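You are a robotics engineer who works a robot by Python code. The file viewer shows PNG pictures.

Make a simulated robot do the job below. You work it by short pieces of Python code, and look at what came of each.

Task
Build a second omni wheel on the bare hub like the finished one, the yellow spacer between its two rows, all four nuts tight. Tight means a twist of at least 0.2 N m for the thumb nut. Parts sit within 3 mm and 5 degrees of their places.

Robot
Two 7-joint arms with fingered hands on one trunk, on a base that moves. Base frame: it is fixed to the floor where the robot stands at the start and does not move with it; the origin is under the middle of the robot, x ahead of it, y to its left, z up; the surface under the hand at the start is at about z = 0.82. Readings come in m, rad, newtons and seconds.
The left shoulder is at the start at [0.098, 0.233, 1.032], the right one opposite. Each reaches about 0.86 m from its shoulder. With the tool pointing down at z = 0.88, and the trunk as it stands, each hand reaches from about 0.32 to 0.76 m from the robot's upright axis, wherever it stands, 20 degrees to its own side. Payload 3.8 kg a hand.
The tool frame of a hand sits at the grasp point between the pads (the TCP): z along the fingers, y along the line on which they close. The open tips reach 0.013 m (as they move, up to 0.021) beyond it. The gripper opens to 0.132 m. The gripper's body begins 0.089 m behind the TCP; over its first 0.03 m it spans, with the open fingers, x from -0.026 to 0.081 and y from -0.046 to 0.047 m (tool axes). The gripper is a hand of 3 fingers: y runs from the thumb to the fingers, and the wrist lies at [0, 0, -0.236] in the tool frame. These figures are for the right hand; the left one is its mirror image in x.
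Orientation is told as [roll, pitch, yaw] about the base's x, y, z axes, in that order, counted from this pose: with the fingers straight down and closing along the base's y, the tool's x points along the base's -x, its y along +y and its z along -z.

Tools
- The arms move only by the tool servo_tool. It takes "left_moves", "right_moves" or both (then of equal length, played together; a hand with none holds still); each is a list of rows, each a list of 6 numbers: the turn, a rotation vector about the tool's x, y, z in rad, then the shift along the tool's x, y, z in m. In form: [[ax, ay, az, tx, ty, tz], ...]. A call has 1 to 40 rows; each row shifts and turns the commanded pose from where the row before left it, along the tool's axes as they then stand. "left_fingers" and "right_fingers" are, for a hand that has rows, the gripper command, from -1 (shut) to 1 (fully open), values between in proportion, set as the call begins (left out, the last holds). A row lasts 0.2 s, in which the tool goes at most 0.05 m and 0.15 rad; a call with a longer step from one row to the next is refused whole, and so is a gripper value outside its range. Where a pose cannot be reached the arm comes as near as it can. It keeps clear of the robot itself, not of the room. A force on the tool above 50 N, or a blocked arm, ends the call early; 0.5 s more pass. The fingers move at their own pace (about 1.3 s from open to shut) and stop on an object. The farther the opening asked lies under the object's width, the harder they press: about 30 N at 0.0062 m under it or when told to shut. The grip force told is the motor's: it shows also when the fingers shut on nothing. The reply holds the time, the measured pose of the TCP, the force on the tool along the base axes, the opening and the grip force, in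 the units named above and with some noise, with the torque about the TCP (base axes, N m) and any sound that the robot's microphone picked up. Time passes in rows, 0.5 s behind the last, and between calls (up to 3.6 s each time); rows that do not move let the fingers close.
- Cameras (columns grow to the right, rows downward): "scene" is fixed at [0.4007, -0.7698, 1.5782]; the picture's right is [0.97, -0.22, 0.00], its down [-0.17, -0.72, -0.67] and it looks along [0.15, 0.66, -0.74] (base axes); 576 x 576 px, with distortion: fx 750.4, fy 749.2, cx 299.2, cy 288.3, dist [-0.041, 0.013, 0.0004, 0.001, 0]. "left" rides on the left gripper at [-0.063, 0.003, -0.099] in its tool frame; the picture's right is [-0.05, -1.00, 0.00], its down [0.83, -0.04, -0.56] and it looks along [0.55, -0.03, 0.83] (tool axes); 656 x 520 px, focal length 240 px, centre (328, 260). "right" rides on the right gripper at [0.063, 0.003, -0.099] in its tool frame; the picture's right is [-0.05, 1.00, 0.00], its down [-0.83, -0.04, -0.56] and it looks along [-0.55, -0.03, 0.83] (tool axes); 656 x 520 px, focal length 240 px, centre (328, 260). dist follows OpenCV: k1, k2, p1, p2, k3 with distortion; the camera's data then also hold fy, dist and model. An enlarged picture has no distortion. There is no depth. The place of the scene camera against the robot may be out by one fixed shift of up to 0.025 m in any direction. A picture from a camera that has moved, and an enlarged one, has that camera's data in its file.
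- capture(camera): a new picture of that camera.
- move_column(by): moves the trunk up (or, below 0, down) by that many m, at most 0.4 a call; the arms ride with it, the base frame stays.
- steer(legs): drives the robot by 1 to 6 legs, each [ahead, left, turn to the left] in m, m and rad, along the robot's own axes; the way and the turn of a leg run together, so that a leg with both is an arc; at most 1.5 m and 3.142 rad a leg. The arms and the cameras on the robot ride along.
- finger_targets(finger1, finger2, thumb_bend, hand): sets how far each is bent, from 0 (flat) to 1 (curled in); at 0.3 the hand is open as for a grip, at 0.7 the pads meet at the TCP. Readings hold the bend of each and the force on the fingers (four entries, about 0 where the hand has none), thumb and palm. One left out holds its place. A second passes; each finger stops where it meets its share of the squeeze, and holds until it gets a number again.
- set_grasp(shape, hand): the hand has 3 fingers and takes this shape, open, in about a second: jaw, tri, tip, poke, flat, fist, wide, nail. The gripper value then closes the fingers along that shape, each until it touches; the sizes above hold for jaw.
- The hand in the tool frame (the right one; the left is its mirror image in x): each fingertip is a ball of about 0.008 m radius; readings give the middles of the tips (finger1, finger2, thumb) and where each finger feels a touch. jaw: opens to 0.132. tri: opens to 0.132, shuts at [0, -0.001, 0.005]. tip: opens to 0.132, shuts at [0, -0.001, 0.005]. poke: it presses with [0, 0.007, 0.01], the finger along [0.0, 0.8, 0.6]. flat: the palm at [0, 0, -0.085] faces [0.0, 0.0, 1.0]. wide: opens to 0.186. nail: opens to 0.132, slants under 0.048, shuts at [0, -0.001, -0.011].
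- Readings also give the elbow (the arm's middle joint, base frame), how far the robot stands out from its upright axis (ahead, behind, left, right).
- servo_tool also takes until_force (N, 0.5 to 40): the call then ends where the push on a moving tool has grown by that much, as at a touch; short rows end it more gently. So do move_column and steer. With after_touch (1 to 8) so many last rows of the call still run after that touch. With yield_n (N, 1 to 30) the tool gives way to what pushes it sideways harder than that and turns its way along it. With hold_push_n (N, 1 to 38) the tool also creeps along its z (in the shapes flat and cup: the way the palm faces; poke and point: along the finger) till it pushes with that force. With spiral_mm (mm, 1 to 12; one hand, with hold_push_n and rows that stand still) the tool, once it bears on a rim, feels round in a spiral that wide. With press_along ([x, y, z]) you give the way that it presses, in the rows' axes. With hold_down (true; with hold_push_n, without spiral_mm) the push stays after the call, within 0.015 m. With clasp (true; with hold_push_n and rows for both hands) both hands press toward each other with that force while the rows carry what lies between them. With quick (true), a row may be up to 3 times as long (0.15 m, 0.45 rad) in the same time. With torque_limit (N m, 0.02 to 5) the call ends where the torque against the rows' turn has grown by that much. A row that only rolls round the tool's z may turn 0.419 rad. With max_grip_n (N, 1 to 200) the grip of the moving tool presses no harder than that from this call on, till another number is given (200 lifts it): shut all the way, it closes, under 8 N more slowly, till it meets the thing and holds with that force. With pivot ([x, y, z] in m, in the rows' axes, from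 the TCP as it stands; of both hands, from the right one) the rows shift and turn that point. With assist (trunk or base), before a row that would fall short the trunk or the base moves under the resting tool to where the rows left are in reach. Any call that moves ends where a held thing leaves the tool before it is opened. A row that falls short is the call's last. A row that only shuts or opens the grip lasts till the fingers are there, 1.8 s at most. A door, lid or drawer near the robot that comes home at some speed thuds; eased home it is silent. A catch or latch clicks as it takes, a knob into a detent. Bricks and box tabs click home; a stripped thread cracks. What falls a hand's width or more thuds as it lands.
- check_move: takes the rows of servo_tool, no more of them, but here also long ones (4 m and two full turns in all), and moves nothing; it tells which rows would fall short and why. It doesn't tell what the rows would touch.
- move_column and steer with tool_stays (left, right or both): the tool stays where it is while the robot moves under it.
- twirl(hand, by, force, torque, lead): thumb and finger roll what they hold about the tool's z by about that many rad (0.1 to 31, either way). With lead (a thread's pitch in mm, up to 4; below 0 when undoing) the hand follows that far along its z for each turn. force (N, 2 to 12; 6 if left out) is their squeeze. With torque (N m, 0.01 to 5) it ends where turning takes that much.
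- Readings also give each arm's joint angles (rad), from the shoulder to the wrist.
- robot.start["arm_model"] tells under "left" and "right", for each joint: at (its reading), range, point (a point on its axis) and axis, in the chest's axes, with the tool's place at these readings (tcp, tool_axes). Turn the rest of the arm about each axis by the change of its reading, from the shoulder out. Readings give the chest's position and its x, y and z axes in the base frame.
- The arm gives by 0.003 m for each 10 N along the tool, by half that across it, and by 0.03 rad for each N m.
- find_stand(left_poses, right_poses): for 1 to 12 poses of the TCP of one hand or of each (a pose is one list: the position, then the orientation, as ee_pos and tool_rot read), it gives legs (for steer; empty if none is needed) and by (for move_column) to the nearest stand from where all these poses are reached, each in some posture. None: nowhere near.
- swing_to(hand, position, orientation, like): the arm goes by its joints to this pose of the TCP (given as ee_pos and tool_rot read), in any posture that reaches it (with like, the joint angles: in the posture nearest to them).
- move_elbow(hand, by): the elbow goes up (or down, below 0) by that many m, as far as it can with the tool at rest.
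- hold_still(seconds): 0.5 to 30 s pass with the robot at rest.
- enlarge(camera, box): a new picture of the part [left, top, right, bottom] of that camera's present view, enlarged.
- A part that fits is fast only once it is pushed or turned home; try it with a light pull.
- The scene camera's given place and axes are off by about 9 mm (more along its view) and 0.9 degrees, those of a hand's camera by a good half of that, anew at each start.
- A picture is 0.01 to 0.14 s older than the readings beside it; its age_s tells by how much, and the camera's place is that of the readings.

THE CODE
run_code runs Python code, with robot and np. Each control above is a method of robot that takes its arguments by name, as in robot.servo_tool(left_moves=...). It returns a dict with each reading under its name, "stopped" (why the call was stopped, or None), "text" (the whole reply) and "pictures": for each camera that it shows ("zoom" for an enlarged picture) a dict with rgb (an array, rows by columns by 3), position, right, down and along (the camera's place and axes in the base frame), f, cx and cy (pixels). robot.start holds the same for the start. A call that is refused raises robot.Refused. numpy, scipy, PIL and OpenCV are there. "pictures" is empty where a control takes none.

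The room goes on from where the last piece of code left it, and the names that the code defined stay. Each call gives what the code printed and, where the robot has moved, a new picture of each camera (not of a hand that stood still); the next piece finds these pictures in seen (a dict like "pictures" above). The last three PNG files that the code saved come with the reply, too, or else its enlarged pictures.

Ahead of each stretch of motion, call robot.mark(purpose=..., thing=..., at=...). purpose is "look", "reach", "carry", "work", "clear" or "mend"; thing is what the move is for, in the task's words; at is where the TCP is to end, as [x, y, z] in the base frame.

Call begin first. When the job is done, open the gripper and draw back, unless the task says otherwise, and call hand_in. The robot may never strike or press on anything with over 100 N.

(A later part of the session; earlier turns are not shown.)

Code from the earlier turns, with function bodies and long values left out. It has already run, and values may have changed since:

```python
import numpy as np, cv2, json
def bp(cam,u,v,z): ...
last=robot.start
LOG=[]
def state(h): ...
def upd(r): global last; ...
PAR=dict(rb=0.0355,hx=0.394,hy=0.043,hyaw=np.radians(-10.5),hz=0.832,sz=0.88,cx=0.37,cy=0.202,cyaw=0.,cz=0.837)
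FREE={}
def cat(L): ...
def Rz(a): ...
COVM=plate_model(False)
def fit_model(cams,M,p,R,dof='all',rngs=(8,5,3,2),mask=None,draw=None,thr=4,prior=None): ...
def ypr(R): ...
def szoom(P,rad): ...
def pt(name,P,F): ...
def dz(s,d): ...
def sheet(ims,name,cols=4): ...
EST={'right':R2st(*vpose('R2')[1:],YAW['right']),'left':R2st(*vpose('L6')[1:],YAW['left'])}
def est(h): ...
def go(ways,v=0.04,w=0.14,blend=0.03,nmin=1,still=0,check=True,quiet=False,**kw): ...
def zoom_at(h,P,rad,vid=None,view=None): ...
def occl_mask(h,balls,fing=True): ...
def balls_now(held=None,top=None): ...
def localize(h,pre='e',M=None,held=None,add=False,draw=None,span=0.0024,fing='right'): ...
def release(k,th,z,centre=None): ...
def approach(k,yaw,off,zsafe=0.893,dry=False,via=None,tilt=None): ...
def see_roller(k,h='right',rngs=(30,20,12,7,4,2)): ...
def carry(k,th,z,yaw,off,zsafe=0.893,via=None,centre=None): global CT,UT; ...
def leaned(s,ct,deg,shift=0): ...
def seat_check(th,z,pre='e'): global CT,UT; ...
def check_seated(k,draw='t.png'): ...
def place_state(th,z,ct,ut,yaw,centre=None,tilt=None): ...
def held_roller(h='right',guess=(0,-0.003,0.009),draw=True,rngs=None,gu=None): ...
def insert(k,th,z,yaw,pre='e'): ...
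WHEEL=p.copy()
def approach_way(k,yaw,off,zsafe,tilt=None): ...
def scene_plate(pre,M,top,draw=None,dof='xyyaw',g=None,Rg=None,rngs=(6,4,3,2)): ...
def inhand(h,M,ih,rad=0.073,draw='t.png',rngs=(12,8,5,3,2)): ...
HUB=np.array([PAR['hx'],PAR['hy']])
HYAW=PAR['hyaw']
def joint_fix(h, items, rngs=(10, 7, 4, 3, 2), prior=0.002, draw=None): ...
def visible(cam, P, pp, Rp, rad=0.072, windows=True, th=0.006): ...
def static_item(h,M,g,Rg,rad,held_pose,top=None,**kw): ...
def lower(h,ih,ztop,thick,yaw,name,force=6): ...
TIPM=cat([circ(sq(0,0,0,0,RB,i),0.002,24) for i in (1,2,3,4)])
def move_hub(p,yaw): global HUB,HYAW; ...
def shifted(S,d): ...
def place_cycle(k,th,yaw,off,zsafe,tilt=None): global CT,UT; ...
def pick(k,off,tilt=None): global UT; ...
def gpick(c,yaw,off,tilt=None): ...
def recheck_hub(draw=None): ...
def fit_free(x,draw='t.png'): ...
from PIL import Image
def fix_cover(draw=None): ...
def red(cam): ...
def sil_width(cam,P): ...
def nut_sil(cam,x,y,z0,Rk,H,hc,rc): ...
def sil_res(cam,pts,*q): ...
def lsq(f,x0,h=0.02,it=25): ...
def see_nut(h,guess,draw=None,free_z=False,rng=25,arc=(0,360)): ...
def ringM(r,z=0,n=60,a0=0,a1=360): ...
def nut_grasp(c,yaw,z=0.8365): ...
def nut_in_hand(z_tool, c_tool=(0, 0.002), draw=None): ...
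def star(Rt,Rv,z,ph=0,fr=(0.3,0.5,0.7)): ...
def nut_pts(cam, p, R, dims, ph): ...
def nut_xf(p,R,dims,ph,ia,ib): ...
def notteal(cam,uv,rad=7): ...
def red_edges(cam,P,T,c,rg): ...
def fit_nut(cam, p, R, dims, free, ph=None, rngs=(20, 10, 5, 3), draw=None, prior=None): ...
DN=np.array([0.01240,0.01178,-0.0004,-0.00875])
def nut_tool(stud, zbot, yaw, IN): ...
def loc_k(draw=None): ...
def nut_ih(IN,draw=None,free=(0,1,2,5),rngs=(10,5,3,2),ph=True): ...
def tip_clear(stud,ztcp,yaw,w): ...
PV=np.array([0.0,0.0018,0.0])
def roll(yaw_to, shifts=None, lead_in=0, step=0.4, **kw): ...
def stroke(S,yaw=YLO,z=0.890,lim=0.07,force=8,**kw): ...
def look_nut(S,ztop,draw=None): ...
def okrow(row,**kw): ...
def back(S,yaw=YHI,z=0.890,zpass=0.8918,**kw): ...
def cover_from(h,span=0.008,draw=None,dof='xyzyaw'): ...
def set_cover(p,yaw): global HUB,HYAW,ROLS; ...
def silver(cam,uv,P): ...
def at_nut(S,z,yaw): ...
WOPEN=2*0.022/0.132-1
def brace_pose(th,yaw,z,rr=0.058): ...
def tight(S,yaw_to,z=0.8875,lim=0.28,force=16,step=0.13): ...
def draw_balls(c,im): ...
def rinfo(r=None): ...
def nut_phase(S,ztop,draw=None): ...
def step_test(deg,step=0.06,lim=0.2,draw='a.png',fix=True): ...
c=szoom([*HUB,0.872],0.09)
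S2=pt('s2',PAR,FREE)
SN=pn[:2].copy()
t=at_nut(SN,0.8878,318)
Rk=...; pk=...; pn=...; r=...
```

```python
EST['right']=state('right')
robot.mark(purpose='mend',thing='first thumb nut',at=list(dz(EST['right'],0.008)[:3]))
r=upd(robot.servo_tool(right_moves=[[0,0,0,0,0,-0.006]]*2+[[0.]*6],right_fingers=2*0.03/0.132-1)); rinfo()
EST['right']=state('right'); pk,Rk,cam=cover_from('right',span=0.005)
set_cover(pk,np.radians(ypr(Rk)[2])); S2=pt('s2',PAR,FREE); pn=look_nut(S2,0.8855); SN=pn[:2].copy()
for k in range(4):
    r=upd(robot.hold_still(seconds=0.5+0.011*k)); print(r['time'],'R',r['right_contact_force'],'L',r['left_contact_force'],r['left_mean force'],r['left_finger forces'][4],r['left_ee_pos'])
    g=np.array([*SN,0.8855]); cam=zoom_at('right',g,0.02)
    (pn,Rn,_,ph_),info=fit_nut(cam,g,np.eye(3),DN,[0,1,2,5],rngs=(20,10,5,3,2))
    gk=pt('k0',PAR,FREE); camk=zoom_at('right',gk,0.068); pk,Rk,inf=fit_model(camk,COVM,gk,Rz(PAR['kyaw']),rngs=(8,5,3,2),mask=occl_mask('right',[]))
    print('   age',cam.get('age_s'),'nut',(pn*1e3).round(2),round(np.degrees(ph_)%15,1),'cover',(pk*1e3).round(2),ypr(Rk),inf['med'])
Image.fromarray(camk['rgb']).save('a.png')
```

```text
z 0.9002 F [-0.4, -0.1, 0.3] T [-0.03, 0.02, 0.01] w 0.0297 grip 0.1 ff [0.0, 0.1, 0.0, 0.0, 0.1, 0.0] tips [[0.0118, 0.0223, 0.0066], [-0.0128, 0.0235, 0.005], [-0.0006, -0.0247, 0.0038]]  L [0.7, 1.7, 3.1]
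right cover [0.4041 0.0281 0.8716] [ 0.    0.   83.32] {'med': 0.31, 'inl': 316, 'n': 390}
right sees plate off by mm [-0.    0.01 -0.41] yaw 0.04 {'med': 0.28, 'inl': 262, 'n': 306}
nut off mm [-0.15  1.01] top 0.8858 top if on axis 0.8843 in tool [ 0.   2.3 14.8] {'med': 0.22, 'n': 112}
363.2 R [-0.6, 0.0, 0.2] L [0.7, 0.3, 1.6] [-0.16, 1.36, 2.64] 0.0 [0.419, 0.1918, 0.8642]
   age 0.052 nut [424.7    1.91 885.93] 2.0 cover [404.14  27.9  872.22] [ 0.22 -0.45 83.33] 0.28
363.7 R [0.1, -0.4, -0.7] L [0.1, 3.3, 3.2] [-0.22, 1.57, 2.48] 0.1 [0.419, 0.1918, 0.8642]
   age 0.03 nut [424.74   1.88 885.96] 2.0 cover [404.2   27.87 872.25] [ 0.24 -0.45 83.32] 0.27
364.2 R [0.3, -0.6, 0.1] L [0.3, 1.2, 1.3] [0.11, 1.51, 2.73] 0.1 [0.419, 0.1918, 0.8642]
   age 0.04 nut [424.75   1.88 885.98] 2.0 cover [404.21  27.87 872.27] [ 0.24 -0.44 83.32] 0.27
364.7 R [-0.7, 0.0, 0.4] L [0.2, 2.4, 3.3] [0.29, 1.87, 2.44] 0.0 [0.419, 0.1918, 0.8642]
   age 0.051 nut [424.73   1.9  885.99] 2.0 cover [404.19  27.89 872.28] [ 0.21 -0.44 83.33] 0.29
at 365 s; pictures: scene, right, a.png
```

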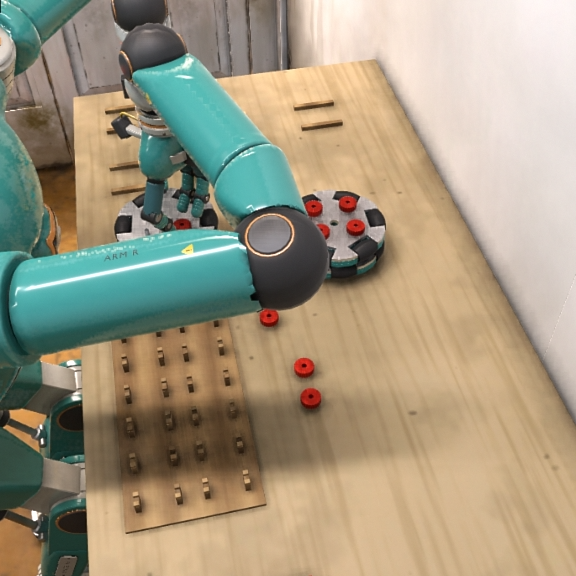

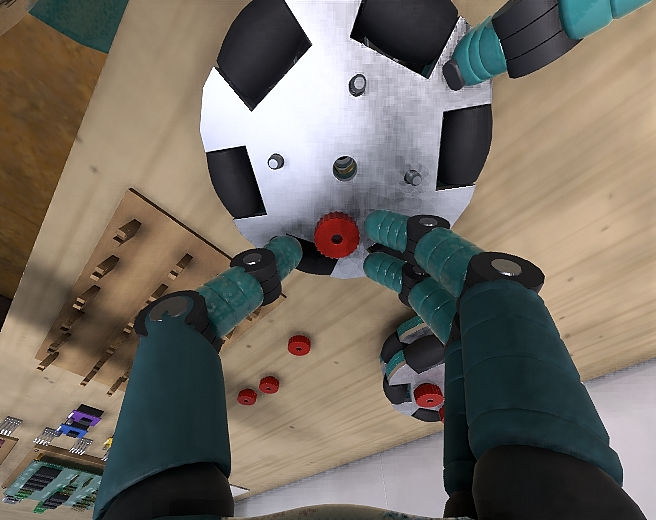

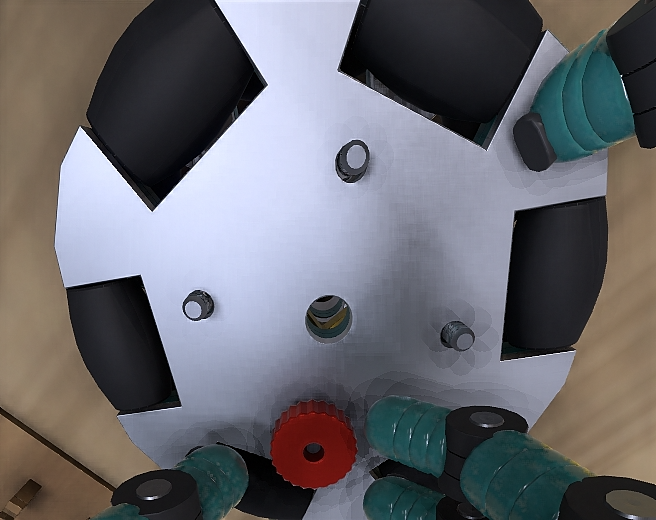

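```python
def linfo(r=None):
    r=r or last; print(r['time'],'L z',r['left_ee_pos'][2],r['left_contact_force'],r.get('left_mean force'),'pad',r['left_finger forces'][4],r.get('left_touch'))
def buzz(n=3):
    for k in range(n): r=upd(robot.hold_still(seconds=0.5+0.011*k)); linfo()
EST['left']=state('left'); s=EST['left'].copy()
t=brace_pose(PAR['kyaw'],-6,0.8665,0.060)
robot.mark(purpose='mend',thing='wheel, held steady',at=list(dz(t,-0.003)[:3]))
r=go({'left':[dz(s,0.005),dz(t,0.003)]},v=0.004,w=0.05,blend=0.001,still=3); linfo()
r=upd(robot.servo_tool(left_moves=[[0,0,0,0,0,0.001]]*10,until_force=3)); linfo()
buzz(3)
```

```text
left pos [0.4223 0.1882 0.8693] yaw/tx/ty [-6.13 -0.06 -0.06] F [0.1, 1.1, -0.9] T [-0.01, 0.01, -0.01] w 0.1847 grip 0.0 stop None
366.4 L z 0.8693 [0.1, 1.1, -0.9] [-0.05, -0.27, -0.18] pad 0.0 None
368.9 L z 0.8625 [0.1, 2.7, 5.9] None pad 0.1 None
369.4 L z 0.8625 [-0.8, 6.6, 11.1] [0.09, 5.55, 8.68] pad 0.1 None
369.9 L z 0.8624 [-0.1, 3.9, 6.5] [-0.17, 5.64, 8.61] pad 0.0 None
370.4 L z 0.8624 [-0.2, 7.6, 10.9] [-0.49, 5.54, 8.82] pad 0.0 None
at 370 s; pictures: scene, left
```

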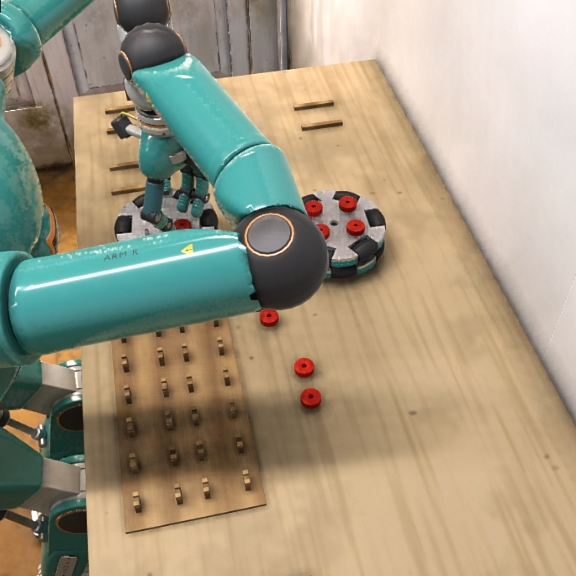

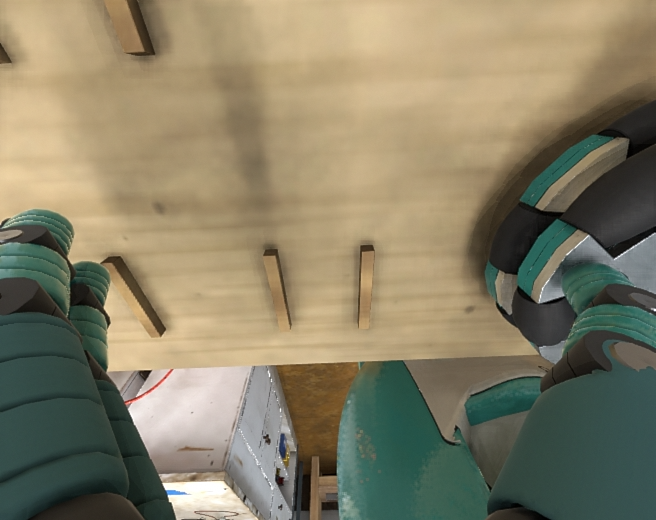

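```python
r=upd(robot.servo_tool(left_moves=[[0,0,0,0,0,-0.0012]])); linfo()
EST['right']=state('right'); pk,Rk,cam=cover_from('right',span=0.005)
set_cover(pk,np.radians(ypr(Rk)[2])); S2=pt('s2',PAR,FREE); pn=look_nut(S2,0.8855); SN=pn[:2].copy(); ph0=nut_phase(SN,0.8856)
t=at_nut(SN,0.8875,318); robot.mark(purpose='work',thing='first thumb nut',at=list(t[:3]))
r=go({'right':[t]},v=0.005,w=0.1,right_fingers=WOPEN); rinfo()
r=upd(robot.servo_tool(right_moves=[[0.]*6]*4,right_fingers=2*0.006/0.132-1,max_grip_n=6)); rinfo(); print(r.get('right_mean force'))
cam=loc_k(); print(EST['right']); ph1=nut_phase(SN,0.8856,'a.png')
```

```text
370.6 L z 0.8625 [-0.7, 8.2, 11.6] None pad 0.0 None
right cover [0.405  0.0282 0.8721] [ 0.   0.  83.2] {'med': 0.27, 'inl': 318, 'n': 386}
right sees plate off by mm [-0.03  0.    0.08] yaw 0.04 {'med': 0.25, 'inl': 262, 'n': 303}
nut off mm [-0.16  1.08] top 0.8859 top if on axis 0.8842 in tool [-0.6  1.8 14.6] {'med': 0.3, 'n': 112}
phase deg 3.3 [0.4255 0.0022 0.8858] {'med': 0.2, 'n': 112}
right pos [0.4233 0.002  0.8859] yaw/tx/ty [318.06  -0.11   0.17] F [0.0, 0.2, 0.2] T [0.0, 0.03, -0.01] w 0.0215 grip 0.2 stop None
z 0.8859 F [0.0, 0.2, 0.2] T [0.0, 0.03, -0.01] w 0.0215 grip 0.2 ff [0.0, 0.0, 0.0, 0.0, 0.0, 0.0] tips [[0.0124, 0.019, 0.0052], [-0.0124, 0.0185, 0.0061], [0.0007, -0.0205, 0.0041]]  L [-0.5, 8.1, 11.3]
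z 0.8916 F [1.3, -1.8, 17.1] T [0.0, -0.01, -0.09] w 0.0105 grip 5.9 ff [0.0, 0.1, 0.0, 0.1, 0.0, 0.0] tips [[0.013, 0.0096, 0.0037], [-0.0121, 0.0098, 0.0049], [0.0002, -0.0102, 0.0026]]  L [-0.7, 8.8, 11.9]
[-0.31, -1.91, 6.04]
right sees plate off by mm [-0.83 -0.94 -4.91] yaw 0.19 {'med': 0.23, 'inl': 245, 'n': 283}
[ 0.4246  0.0022  0.8918  5.5475 -0.0014  0.0021]
phase deg 5.9 [0.4256 0.0022 0.8856] {'med': 0.28, 'n': 41}
at 374 s; pictures: scene, right, a.png
```

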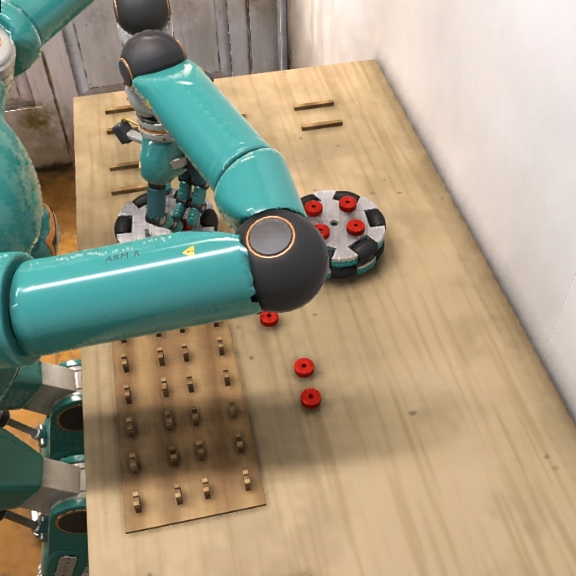

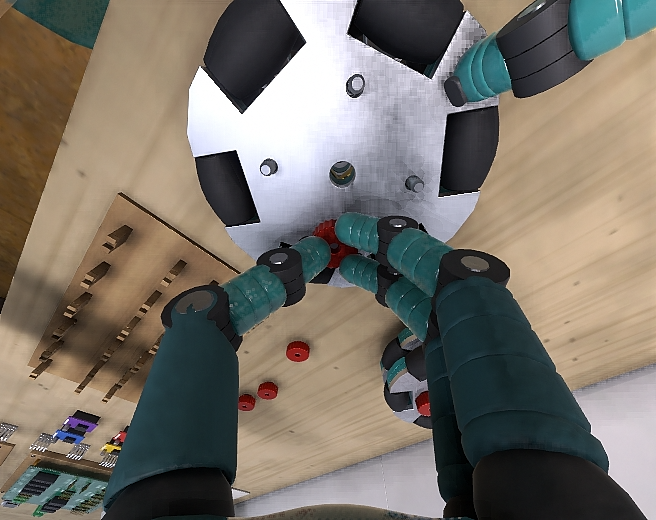

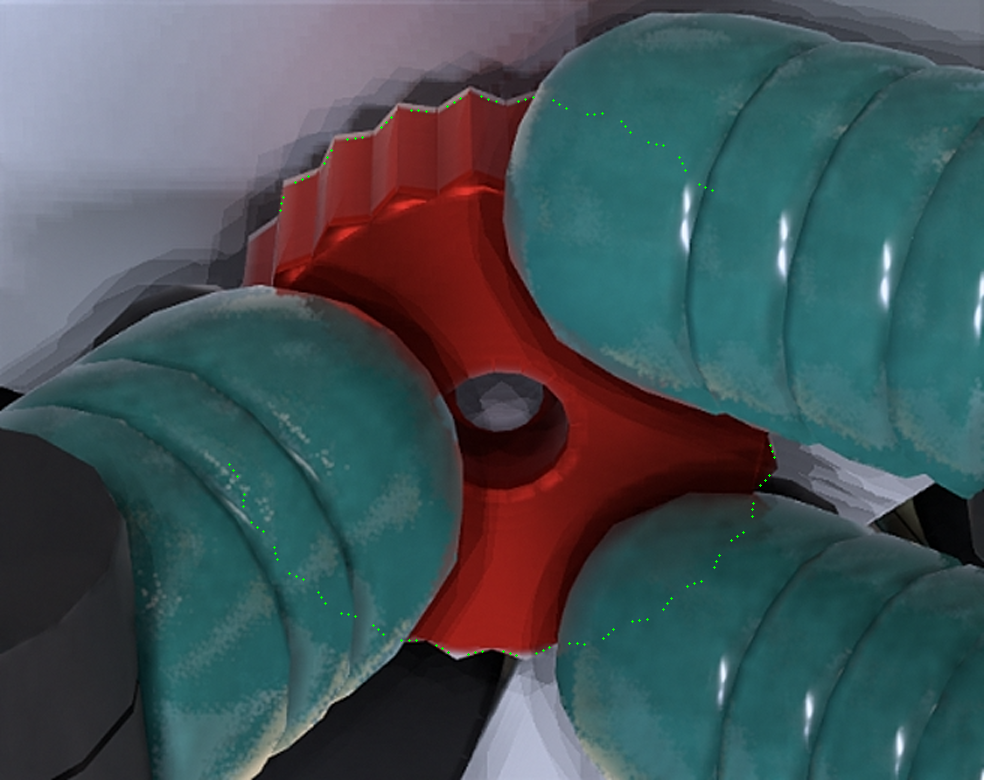

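```python
y0=np.degrees(EST['right'][3]); ph0=nut_phase(SN,0.8856)
r=roll(y0-75,step=0.15,torque_limit=0.42); rinfo()
cam=loc_k(); ph1=nut_phase(SN,0.8856,'a.png'); y1=np.degrees(EST['right'][3]); print('hand turned',round(y1-y0,1),'nut turned mod 15',round((np.degrees(ph1-ph0)+12)%15-12,1))
for k in range(2):
    r=upd(robot.hold_still(seconds=0.5+0.011*k)); linfo(); print('   R',r['right_contact_force'],r['right_mean force'],r['right_wrist_torque'],r['right_finger forces'])
```

```text
phase deg 5.9 [0.4256 0.0022 0.8856] {'med': 0.31, 'n': 40}
yaw 242.9 dt 2.7 F [0.5, -0.9, 17.3] T [-0.04, -0.03, -0.15] w 0.0092 ff [0.0, 0.1, 0.0, 0.0, 0.0, 0.1] L [-0.9, 6.3, 10.3] | None | []
z 0.8928 F [0.5, -0.9, 17.3] T [-0.04, -0.03, -0.15] w 0.0092 grip 6.1 ff [0.0, 0.1, 0.0, 0.0, 0.0, 0.1] tips [[0.012, 0.0082, 0.0032], [-0.0117, 0.0114, 0.0042], [-0.0001, -0.0095, 0.0025]]  L [-0.9, 6.3, 10.3]
right sees plate off by mm [-0.44  0.22 -0.68] yaw -0.2 {'med': 0.32, 'inl': 226, 'n': 267}
phase deg 6.7 [0.4258 0.0022 0.8855] {'med': 0.26, 'n': 33}
hand turned -74.8 nut turned mod 15 0.8
377.5 L z 0.862 [-0.2, 2.3, 5.1] [-0.29, 4.54, 6.84] pad 0.1 None
   R [1.6, -0.5, 9.1] [1.26, -1.05, 13.81] [-0.11, -0.01, -0.05] [0.2, 4.1, 0.1, 0.0, 0.6, 0.1]
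378.0 L z 0.862 [-0.5, 7.1, 10.2] [-0.02, 4.81, 7.42] pad 0.0 None
   R [0.9, 0.4, 18.4] [1.36, -0.04, 14.06] [-0.01, -0.06, -0.17] [0.0, 0.0, 0.0, 0.0, 0.0, 0.0]
at 378 s; pictures: scene, right, a.png
```

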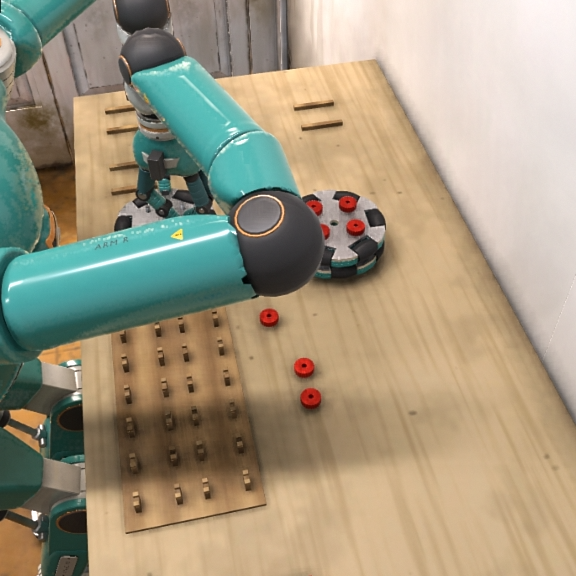

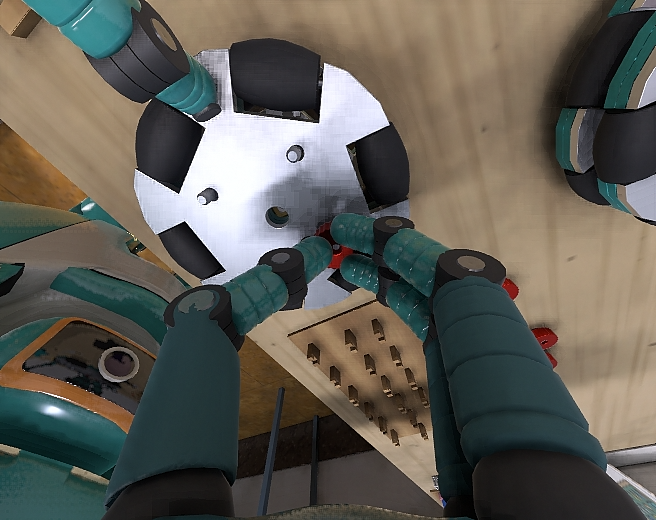

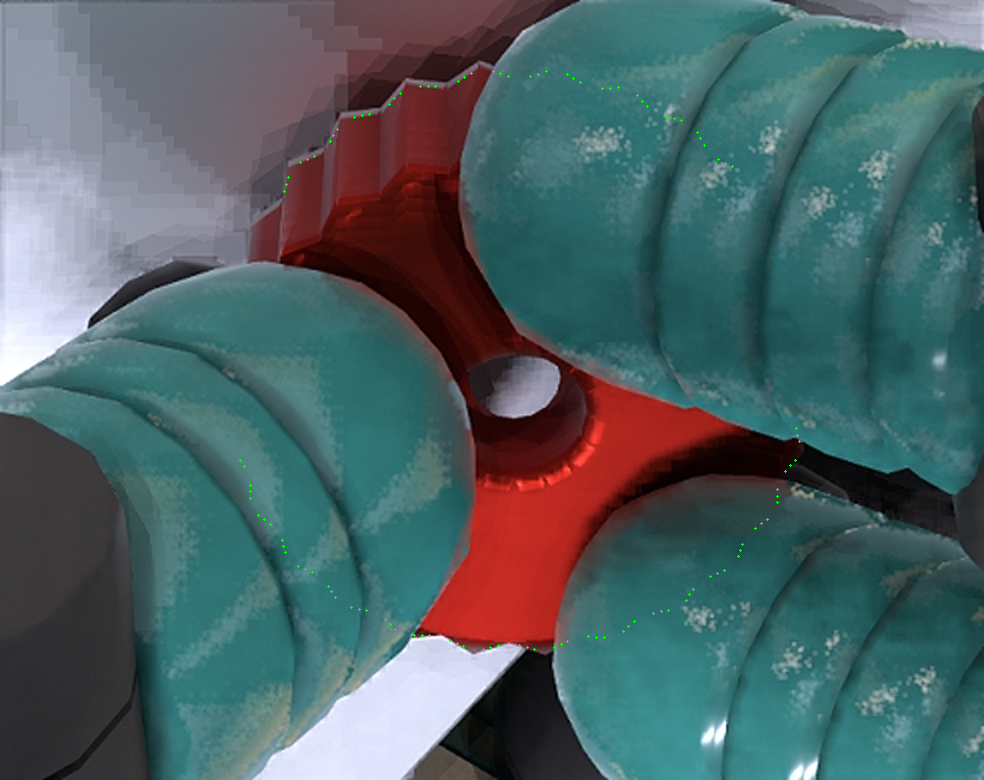

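```python
cW=szoom([*WHEEL[:2],0.875],0.08); Image.fromarray(cW['rgb']).save('a.png')
best=None
for yw in range(0,60,3):
    Rq=Rz(np.radians(yw)); p,R,info=fit_model(cW,COVM,[*WHEEL[:2],0.872],Rq,dof='xyyaw',rngs=(10,6,3,2))
    if best is None or info['inl']>best[2]['inl']: best=(p,R,info)
print(best[0],ypr(best[1]),best[2]); pw=best[0]
m=(red(cW)>0.3).astype(np.uint8); n,lab,st_,cen=cv2.connectedComponentsWithStats(m); C=[]
for i in range(1,n):
    if st_[i,4]>1500:
        g=bp(cW,*cen[i],0.881); cam=szoom(g,0.02); g[2]=0.885
        (pn,_,_,ph_),info=fit_nut(cam,g,np.eye(3),DN,[0,1,5],rngs=(10,5,3,2)); C.append(pn); print(pn,np.linalg.norm(pn[:2]-pw[:2]),np.degrees(np.arctan2(*(pn-pw)[1::-1])),info,st_[i,4])
        Image.fromarray(cam['rgb']).save('b.png')
C=np.array(C); o=cW['position']; d=C.mean(0)-o; e=C.mean(0)[:2]-pw[:2]; hz=d[:2]/np.linalg.norm(d[:2])
print('mean offset mm',e*1e3,'-> nut top over cover mm',13+(e@hz)*abs(d[2])/np.linalg.norm(d[:2])*1e3)
```

```text
[ 0.6279 -0.0298  0.872 ] [ 0.  0. 27.] {'med': 0.18, 'inl': 243, 'n': 273}
[ 0.6534 -0.0065  0.885 ] 0.03450981795868964 42.39945098635957 {'med': 0.27, 'n': 114} 5621
[ 0.6053 -0.0041  0.885 ] 0.03420812429032756 131.36308145158026 {'med': 0.23, 'n': 75} 3528
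[ 0.6508 -0.0547  0.885 ] 0.033865595395884816 -47.350626958637825 {'med': 0.24, 'n': 113} 6029
[ 0.6121 -0.0522  0.885 ] 0.02748880129123351 -125.19146778085711 {'med': 1.14, 'n': 17} 2031
mean offset mm [2.4952 0.3927] -> nut top over cover mm 13.99819968996268
at 378 s; pictures: a.png, b.png
```

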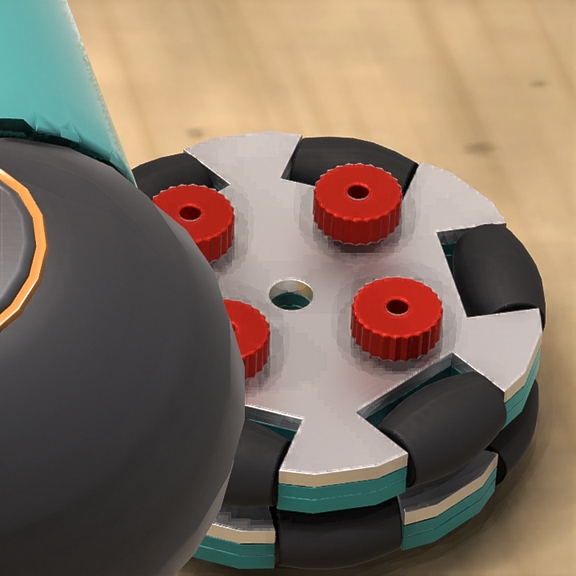

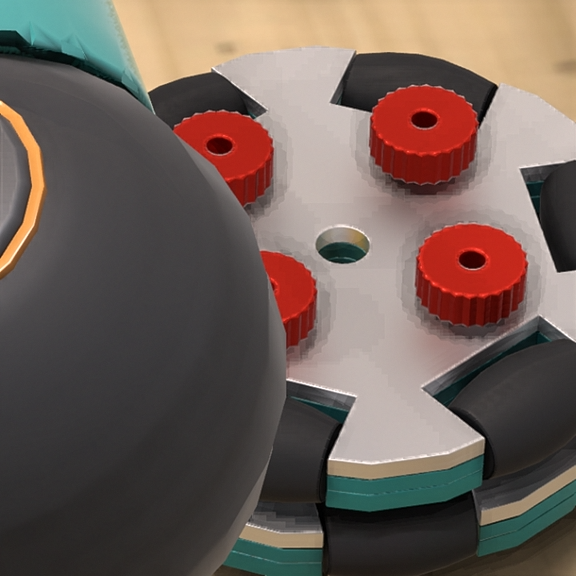

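```python
robot.mark(purpose='mend',thing='first thumb nut',at=list(EST['right'][:3]))
def turn_test(deg,step=0.1,draw='a.png',**kw):
    y0=np.degrees(EST['right'][3]); ph0=nut_phase(SN,0.8856)
    r=roll(y0+deg,step=step,**kw); rinfo(); linfo()
    cam=loc_k(); ph1=nut_phase(SN,0.8856,draw); y1=np.degrees(EST['right'][3]); print('hand turned',round(y1-y0,1),'nut turned mod 15',round(np.degrees(ph1-ph0)%15,1),'lag mod 15',round(((y1-y0)-np.degrees(ph1-ph0)+7.5)%15-7.5,1))
turn_test(10)
```

```text
phase deg 10.8 [0.4253 0.0017 0.8853] {'med': 0.34, 'n': 25}
yaw 252.7 dt 0.9 F [1.4, -1.1, 10.2] T [-0.11, -0.07, -0.06] w 0.0093 ff [0.1, 4.3, 0.1, 0.0, 0.5, 0.0] L [-0.5, 1.6, 4.6] | None | []
z 0.8929 F [1.4, -1.1, 10.2] T [-0.11, -0.07, -0.06] w 0.0093 grip 6.3 ff [0.1, 4.3, 0.1, 0.0, 0.5, 0.0] tips [[0.0125, 0.0066, 0.0028], [-0.0115, 0.0114, 0.0052], [-0.0001, -0.0095, 0.0025]] right_touch: [-, [-0.0098, 0.0096, 0.009], [-0.0027, -0.0107, 0.0107]] L [-0.5, 1.6, 4.6]
378.9 L z 0.862 [-0.5, 1.6, 4.6] None pad 0.0 None
right sees plate off by mm [-0.2  -0.18 -0.23] yaw -0.14 {'med': 0.42, 'inl': 228, 'n': 282}
phase deg 3.6 [0.426  0.0022 0.8856] {'med': 0.39, 'n': 32}
hand turned 9.8 nut turned mod 15 7.8 lag mod 15 2.0
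at 379 s; pictures: scene, right, a.png
```

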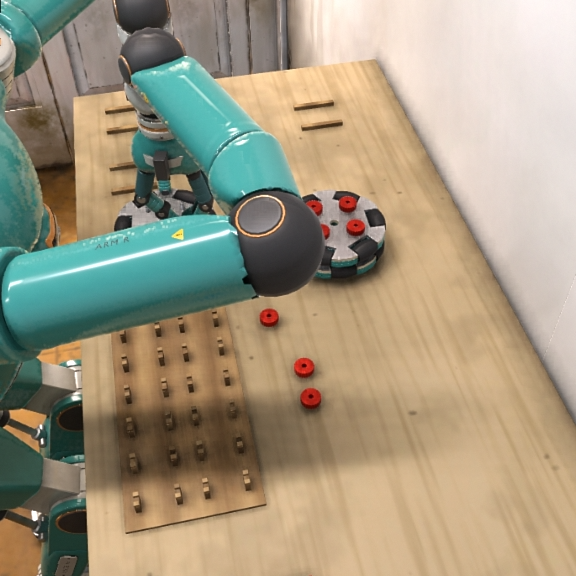

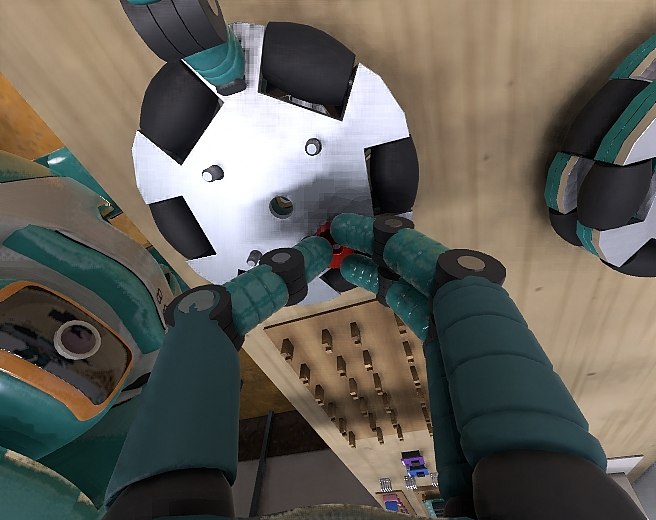

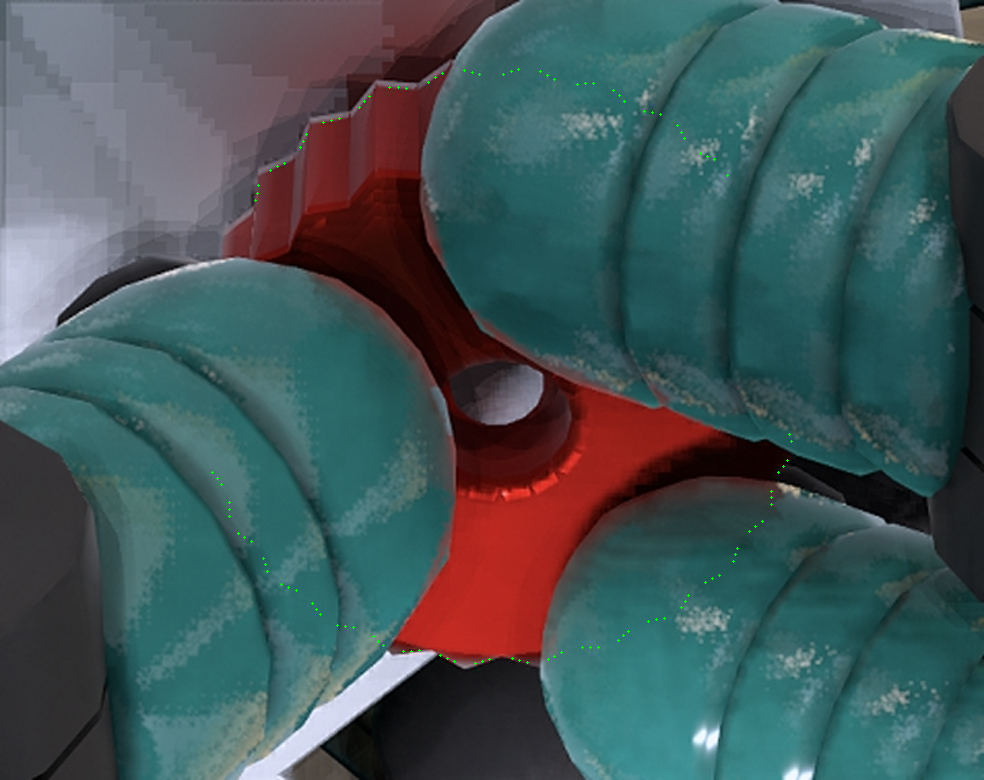

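```python
turn_test(100,step=0.2)
for k in range(2):
    r=upd(robot.hold_still(seconds=0.5+0.011*k)); linfo(); print('   R',r['right_contact_force'],r['right_mean force'],r['right_wrist_torque'],r['right_finger forces'])
pk,Rk,cam=cover_from('right',span=0.002,dof='all')
```

```text
phase deg 3.6 [0.426  0.0022 0.8856] {'med': 0.34, 'n': 32}
yaw 353.2 dt 2.2 F [-2.0, 2.0, 10.5] T [-0.09, -0.09, 0.05] w 0.0088 ff [1.0, 2.7, 0.0, 0.0, 1.0, 0.0] L [-1.2, 2.3, 4.5] | None | []
z 0.8942 F [-2.0, 2.0, 10.5] T [-0.09, -0.09, 0.05] w 0.0088 grip 5.5 ff [1.0, 2.7, 0.0, 0.0, 1.0, 0.0] tips [[0.0121, 0.0098, 0.0039], [-0.0116, 0.0054, 0.0013], [0.0, -0.0096, 0.003]] right_touch: [[0.0078, 0.0077, 0.0123], [-0.0101, 0.0041, 0.0099], [0.0007, -0.013, 0.0136]] L [-1.2, 2.3, 4.5]
381.1 L z 0.8621 [-1.2, 2.3, 4.5] None pad 0.1 None
right sees plate off by mm [ 0.95  0.03 -1.17] yaw -0.19 {'med': 0.25, 'inl': 225, 'n': 261}
phase deg 0.4 [0.4254 0.002  0.8856] {'med': 0.32, 'n': 41}
hand turned 100.5 nut turned mod 15 11.8 lag mod 15 -1.3
381.6 L z 0.8621 [-0.4, 6.6, 9.4] [0.45, 4.5, 6.93] pad 0.1 None
   R [-3.6, 3.3, 26.2] [-3.51, 2.5, 18.62] [0.1, 0.02, 0.18] [0.0, 0.0, 0.0, 0.0, 0.0, 0.0]
382.1 L z 0.8621 [0.1, 2.9, 3.5] [0.21, 4.35, 6.77] pad 0.1 None
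   R [-1.8, 1.7, 11.8] [-3.24, 2.32, 18.11] [-0.1, -0.06, 0.04] [1.0, 2.7, 0.0, 0.1, 1.5, 0.0]
right cover [0.4049 0.028  0.8719] [ 0.19 -0.32 83.14] {'med': 0.25, 'inl': 284, 'n': 333}
at 382 s; pictures: scene, right, a.png
```

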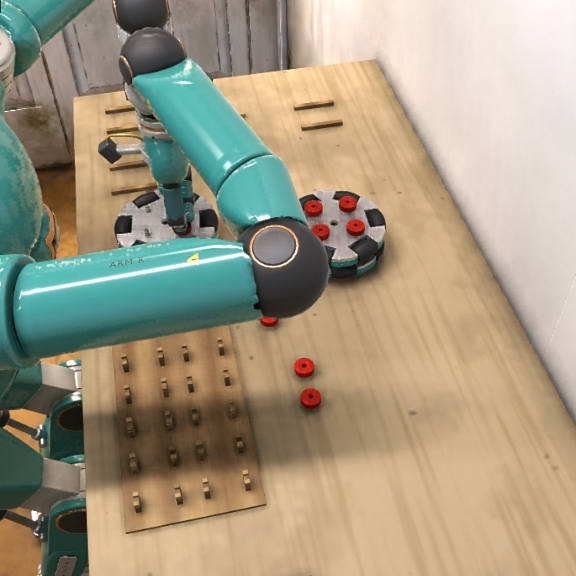

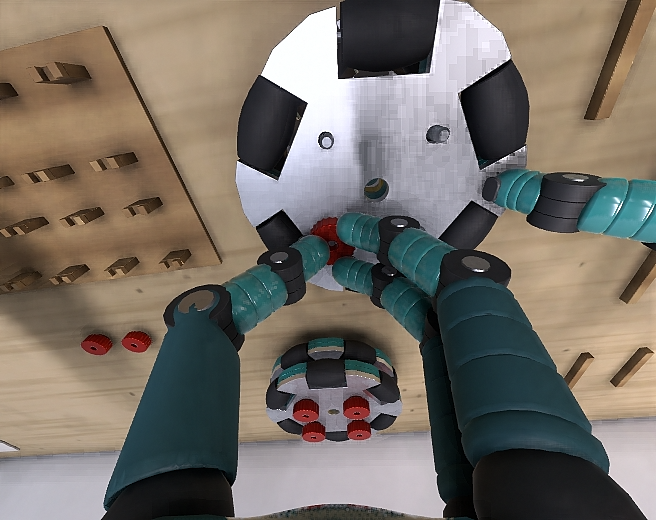

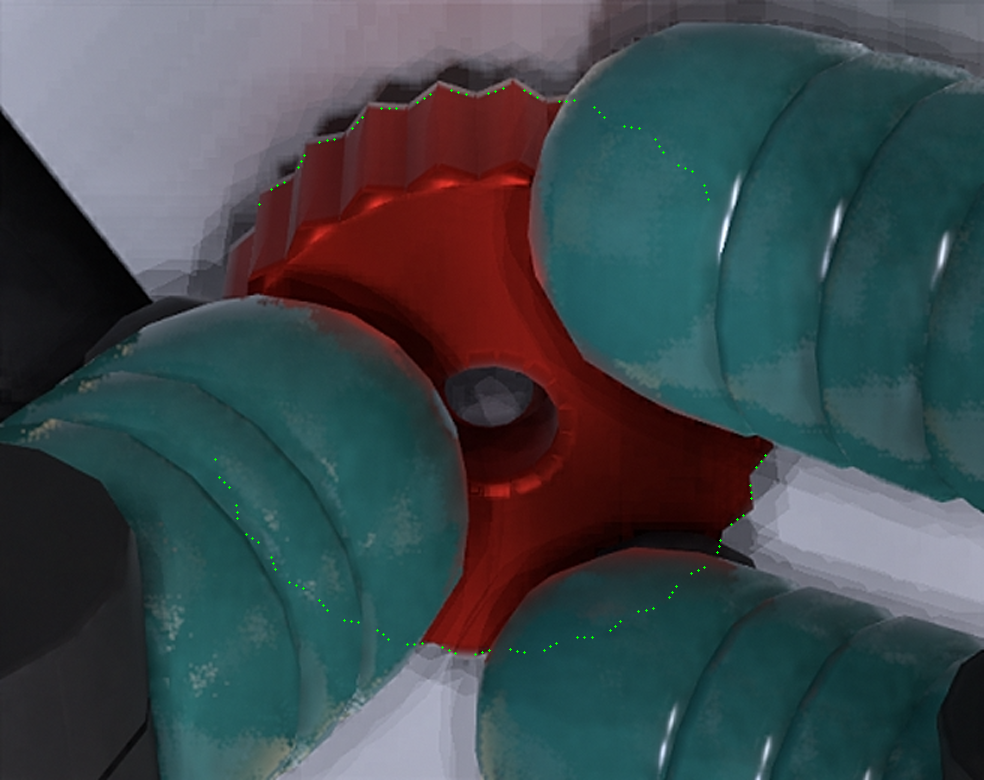

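```python
def up(dzz,**kw):
    n=max(1,int(np.ceil(abs(dzz)/0.005))); r=upd(robot.servo_tool(right_moves=[[0,0,0,0,0,-dzz/n]]*n,**kw)); EST['right']=state('right'); return r
up(0.011); rinfo(); cam=loc_k(); pn=look_nut(S2,0.8856); SN=pn[:2].copy()
p,R=est('right'); c=p+R@PV; e=np.array([*SN,0.8975])-c
r=roll(24,lambda u:e*u); cam=loc_k(); print(EST['right'])
p,R=est('right'); c=p+R@PV; e=R.T@(np.array([*SN,0.8895])-c)
r=upd(robot.servo_tool(right_moves=[[0,0,0,*map(float,e/4)]]*4)); EST['right']=state('right'); rinfo(); cam=loc_k()
turn_test(323,step=0.3)
for k in range(2):
    r=upd(robot.hold_still(seconds=0.5+0.011*k)); linfo(); print('   R',r['right_contact_force'],r['right_mean force'],r['right_wrist_torque'],r['right_finger forces'])
pk,Rk,cam=cover_from('right',span=0.002,dof='all')
```

```text
z 0.8996 F [0.3, 1.0, 4.6] T [0.07, -0.01, 0.01] w 0.006 grip 0.1 ff [0.0, 0.0, 0.0, 0.1, 0.0, 0.0] tips [[0.0121, 0.0109, 0.0059], [-0.0116, 0.0109, 0.0056], [-0.0002, -0.0122, 0.004]]  L [-0.6, 1.1, 3.5]
right sees plate off by mm [-1.56 -0.62  1.07] yaw 0.0 {'med': 0.35, 'inl': 218, 'n': 259}
right sees plate off by mm [ 0.   -0.01  0.01] yaw 0.0 {'med': 0.31, 'inl': 222, 'n': 259}
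nut off mm [-0.22  0.88] top 0.8856 top if on axis 0.885 in tool [-0.5  0.5 12.9] {'med': 0.22, 'n': 54}
yaw 24.0 dt 3.4 F [-1.0, 0.7, 2.2] T [0.06, 0.01, 0.02] w 0.0067 ff [0.2, 0.3, 0.0, 0.1, 0.0, 0.0] L [0.0, 2.0, 2.4] | None | []
right sees plate off by mm [-0.25 -0.82  0.32] yaw -1.55 {'med': 0.4, 'inl': 153, 'n': 222}
[0.4267 0.0012 0.8965 0.4461 0.002  0.001 ]
z 0.8953 F [-0.3, 0.7, 10.3] T [-0.04, 0.02, 0.0] w 0.0078 grip 0.2 ff [0.5, 0.1, 0.0, 0.0, 0.1, 0.1] tips [[0.012, 0.0126, 0.0066], [-0.0121, 0.0118, 0.0053], [-0.0002, -0.0122, 0.004]] right_touch: [[0.0071, 0.0102, 0.014], -, -] L [0.1, 0.6, 0.8]
right sees plate off by mm [-1.03 -1.92  1.03] yaw -1.48 {'med': 0.38, 'inl': 153, 'n': 215}
phase deg 9.6 [0.4253 0.0019 0.8855] {'med': 0.3, 'n': 63}
yaw 346.9 dt 4.2 F [-1.2, -0.1, 7.7] T [-0.02, -0.01, -0.01] w 0.008 ff [0.3, 0.3, 0.1, 0.1, 0.1, 0.0] L [0.4, 0.6, 0.9] | None | []
z 0.8946 F [-1.2, -0.1, 7.7] T [-0.02, -0.01, -0.01] w 0.008 grip 0.1 ff [0.3, 0.3, 0.1, 0.1, 0.1, 0.0] tips [[0.0125, 0.0116, 0.0047], [-0.0121, 0.0117, 0.005], [0.0002, -0.0125, 0.0043]] right_touch: [[0.0081, 0.0111, 0.0146], -, -] L [0.4, 0.6, 0.9]
392.1 L z 0.8631 [0.4, 0.6, 0.9] None pad 0.0 None
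right sees plate off by mm [-0.03  0.12  0.61] yaw 0.14 {'med': 0.29, 'inl': 228, 'n': 267}
phase deg 2.7 [0.4254 0.002  0.8856] {'med': 0.34, 'n': 55}
hand turned 321.0 nut turned mod 15 8.1 lag mod 15 -2.1
392.6 L z 0.8631 [0.1, 2.6, 3.3] [0.15, 1.53, 1.99] pad 0.0 None
   R [-2.5, -2.1, 17.7] [-1.23, -1.36, 13.19] [-0.06, 0.05, 0.12] [0.0, 0.1, 0.0, 0.0, 0.1, 0.1]
393.1 L z 0.8631 [-0.2, -0.1, 0.9] [0.08, 1.12, 2.27] pad 0.1 None
   R [-0.7, -0.8, 7.7] [-1.15, -1.21, 12.55] [-0.02, -0.02, 0.05] [0.1, 0.2, 0.0, 0.0, 0.1, 0.1]
right cover [0.4051 0.0285 0.8721] [ 0.27 -0.63 83.12] {'med': 0.27, 'inl': 278, 'n': 337}
at 393 s; pictures: scene, right, a.png
```

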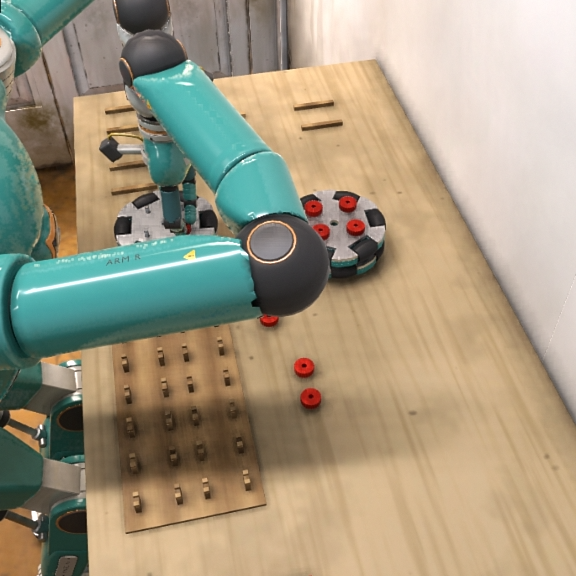

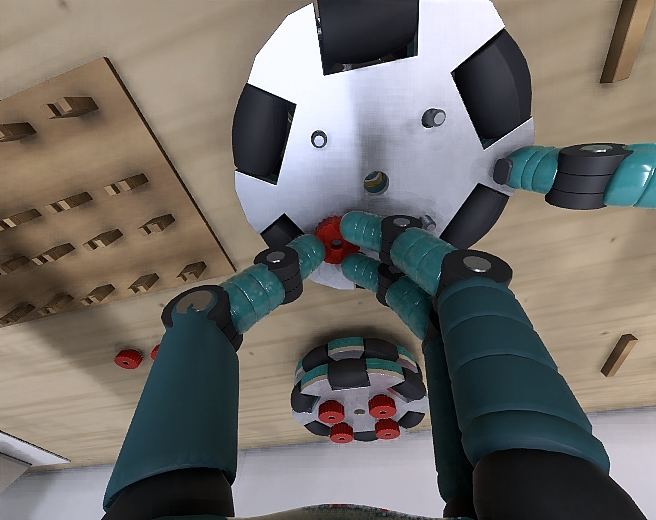

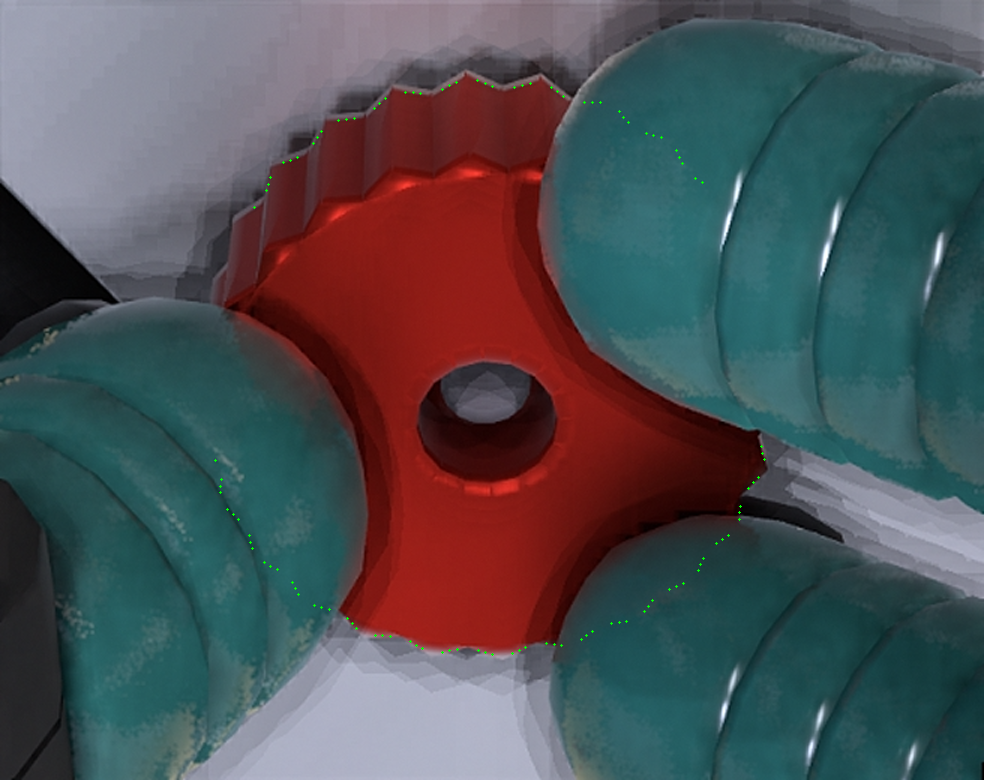

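```python
base=set(LOG[5].keys())
import re
known=re.compile(r'^(time|left_|right_|trunk|robot x|stands out|chest|right joints|left joints)')
for L in LOG:
    ex=[l for l in L['text'].split('\n') if l.strip() and not known.match(l) and not l.startswith('stops so far')]
    if ex and L['time']>100: print(L['time'],ex)
print(last['text'])
```

```text
113.8 ["stopped in row 14 (left hand): the force on the tool changed by as much as was asked; the commanded pose now lies on the row's line, as far along as the tool got"]
122.5 ["stopped in row 5 (left hand): the force on the tool changed by as much as was asked; the commanded pose now lies on the row's line, as far along as the tool got"]
174.4 ["stopped in row 8 (right hand): the force on the tool changed by as much as was asked; the commanded pose now lies on the row's line, as far along as the tool got"]
230.4 ["stopped in row 6 (right hand): the force on the tool changed by as much as was asked; the commanded pose now lies on the row's line, as far along as the tool got"]
232.4 ["stopped in row 7 (right hand): the force on the tool changed by as much as was asked; the commanded pose now lies on the row's line, as far along as the tool got"]
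257.6 ["stopped in row 7 (left hand): the force on the tool changed by as much as was asked; the commanded pose now lies on the row's line, as far along as the tool got"]
274.1 ["stopped in row 8 (right hand): the force on the tool changed by as much as was asked; the commanded pose now lies on the row's line, as far along as the tool got"]
294.3 ['fingers rolled: 6.283', 'strokes: 3']
334.2 ['stopped in row 1 (right hand): the torque grew by the amount asked; the commanded pose is now the measured one']
354.0 ['stopped in row 3 (right hand): the force on the tool passed its limit at 62 N (the readings are from after the stop); the commanded pose is now the measured one']
383.5 ['stopped in row 3 (right hand): the held thing left the tool; the commanded pose is now the measured one']
time: 393.1
left_ee_pos: [0.4232, 0.1891, 0.8631]
left_tool_rot: [-0.022, -0.002, -0.104]
left_contact_force: [-0.2, -0.1, 0.9]
left_mean force: [0.08, 1.12, 2.27]
left_wrist_torque: [-0.11, -0.01, 0.01]
left_width: 0.1848
left_finger_force: 0.0
left_shape: wide
left_bend: [0.01, 0.04, 0.0]
left_finger forces: [0.1, 0.0, 0.1, 0.1, 0.1, 0.0]
left_fingertips: [[-0.013, 0.1022, -0.013], [0.0115, 0.1001, -0.0106], [0.0003, -0.102, -0.0148]]
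left_joint angles: [1.758, 1.41, -0.831, 2.496, -1.292, 1.667, -0.136]
left_elbow: [0.3857, 0.4881, 1.054]
right_ee_pos: [0.4242, -0.0018, 0.8945]
right_tool_rot: [0.0, -0.004, -0.227]
right_contact_force: [-0.7, -0.8, 7.7]
right_mean force: [-1.15, -1.21, 12.55]
right_wrist_torque: [-0.02, -0.02, 0.05]
right_width: 0.0079
right_finger_force: 0.1
right_shape: tip
right_bend: [0.68, 0.68, 0.67]
right_finger forces: [0.1, 0.2, 0.0, 0.0, 0.1, 0.1]
right_fingertips: [[0.0125, 0.0116, 0.0047], [-0.0125, 0.0111, 0.0047], [0.0002, -0.0125, 0.0043]]
right_joint angles: [2.138, 0.721, -1.072, 2.152, -1.333, 1.733, -2.552]
right_elbow: [0.5004, -0.2854, 1.0736]
trunk travel left (down, up): [-0.325, 0.157]
robot x, y, heading: [0.0892, -0.0002, -0.0]
stands out: [0.482, 0.284, 0.555, 0.354]
chest position: [0.1375, -0.0004, 1.0249]
chest axes: [[0.8583, 0.0, -0.5132], [0.0, 1.0, 0.0], [0.5132, 0.0, 0.8583]]
stops so far: 1, the hardest at 62 N
at 393 s; pictures: none, as the robot has not moved
```

```python
robot.mark(purpose='mend',thing='first thumb nut',at=list(dz(EST['right'],0.012)[:3]))
r=upd(robot.servo_tool(right_moves=[[0,0,0,0,0,-0.005]]*3,right_fingers=2*0.034/0.132-1)); rinfo(); print(r['stopped'])
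EST['right']=state('right'); cam=loc_k()
g=pt('k0',PAR,FREE); camk=zoom_at('right',g,0.05)
pk,Rk,inf=fit_model(camk,COVM,g,Rz(PAR['kyaw']),rngs=(8,5,3,2),mask=occl_mask('right',[])); print('cover',pk,ypr(Rk),inf)
ps,Rs,info=fit_model(camk,TIPM,[*HUB,PAR['sz']],Rz(HYAW),dof='xyzyaw',rngs=(10,6,3,2),draw='a.png'); print('tips',ps,ypr(Rs),info,(ps-pk)*1e3)
pn=look_nut(S2,0.8856,'b.png')
ims=[zoom_at('right',pt('s%d'%i,PAR,FREE)-[0,0,0.005],0.011)['rgb'] for i in (1,3,4)]
sheet(ims,'c.png',3)
```

```text
z 0.9026 F [0.3, -0.3, -0.7] T [0.01, 0.0, 0.02] w 0.0351 grip 0.1 ff [0.1, 0.0, 0.0, 0.0, 0.1, 0.1] tips [[0.0116, 0.0247, 0.0054], [-0.0122, 0.025, 0.0045], [-0.0001, -0.0261, 0.0038]]  L [-0.3, 2.2, 3.2]
None
right sees plate off by mm [-1.52 -2.04 -0.88] yaw 0.14 {'med': 0.37, 'inl': 254, 'n': 297}
cover [0.4051 0.0281 0.8719] [ 0.31 -0.62 83.3 ] {'med': 0.31, 'inl': 232, 'n': 304}
tips [0.4045 0.0287 0.8817] [ 0.    0.   -6.77] {'med': 0.18, 'inl': 57, 'n': 75} [-0.6216  0.5159  9.7821]
right sees plate off by mm [-0.03 -0.02 -0.  ] yaw 0.0 {'med': 0.31, 'inl': 255, 'n': 299}
nut off mm [-0.21  0.93] top 0.8858 top if on axis 0.8851 in tool [ 0.5  2.3 17.7] {'med': 0.23, 'n': 111}
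at 394 s; pictures: scene, right, a.png, b.png, c.png
```

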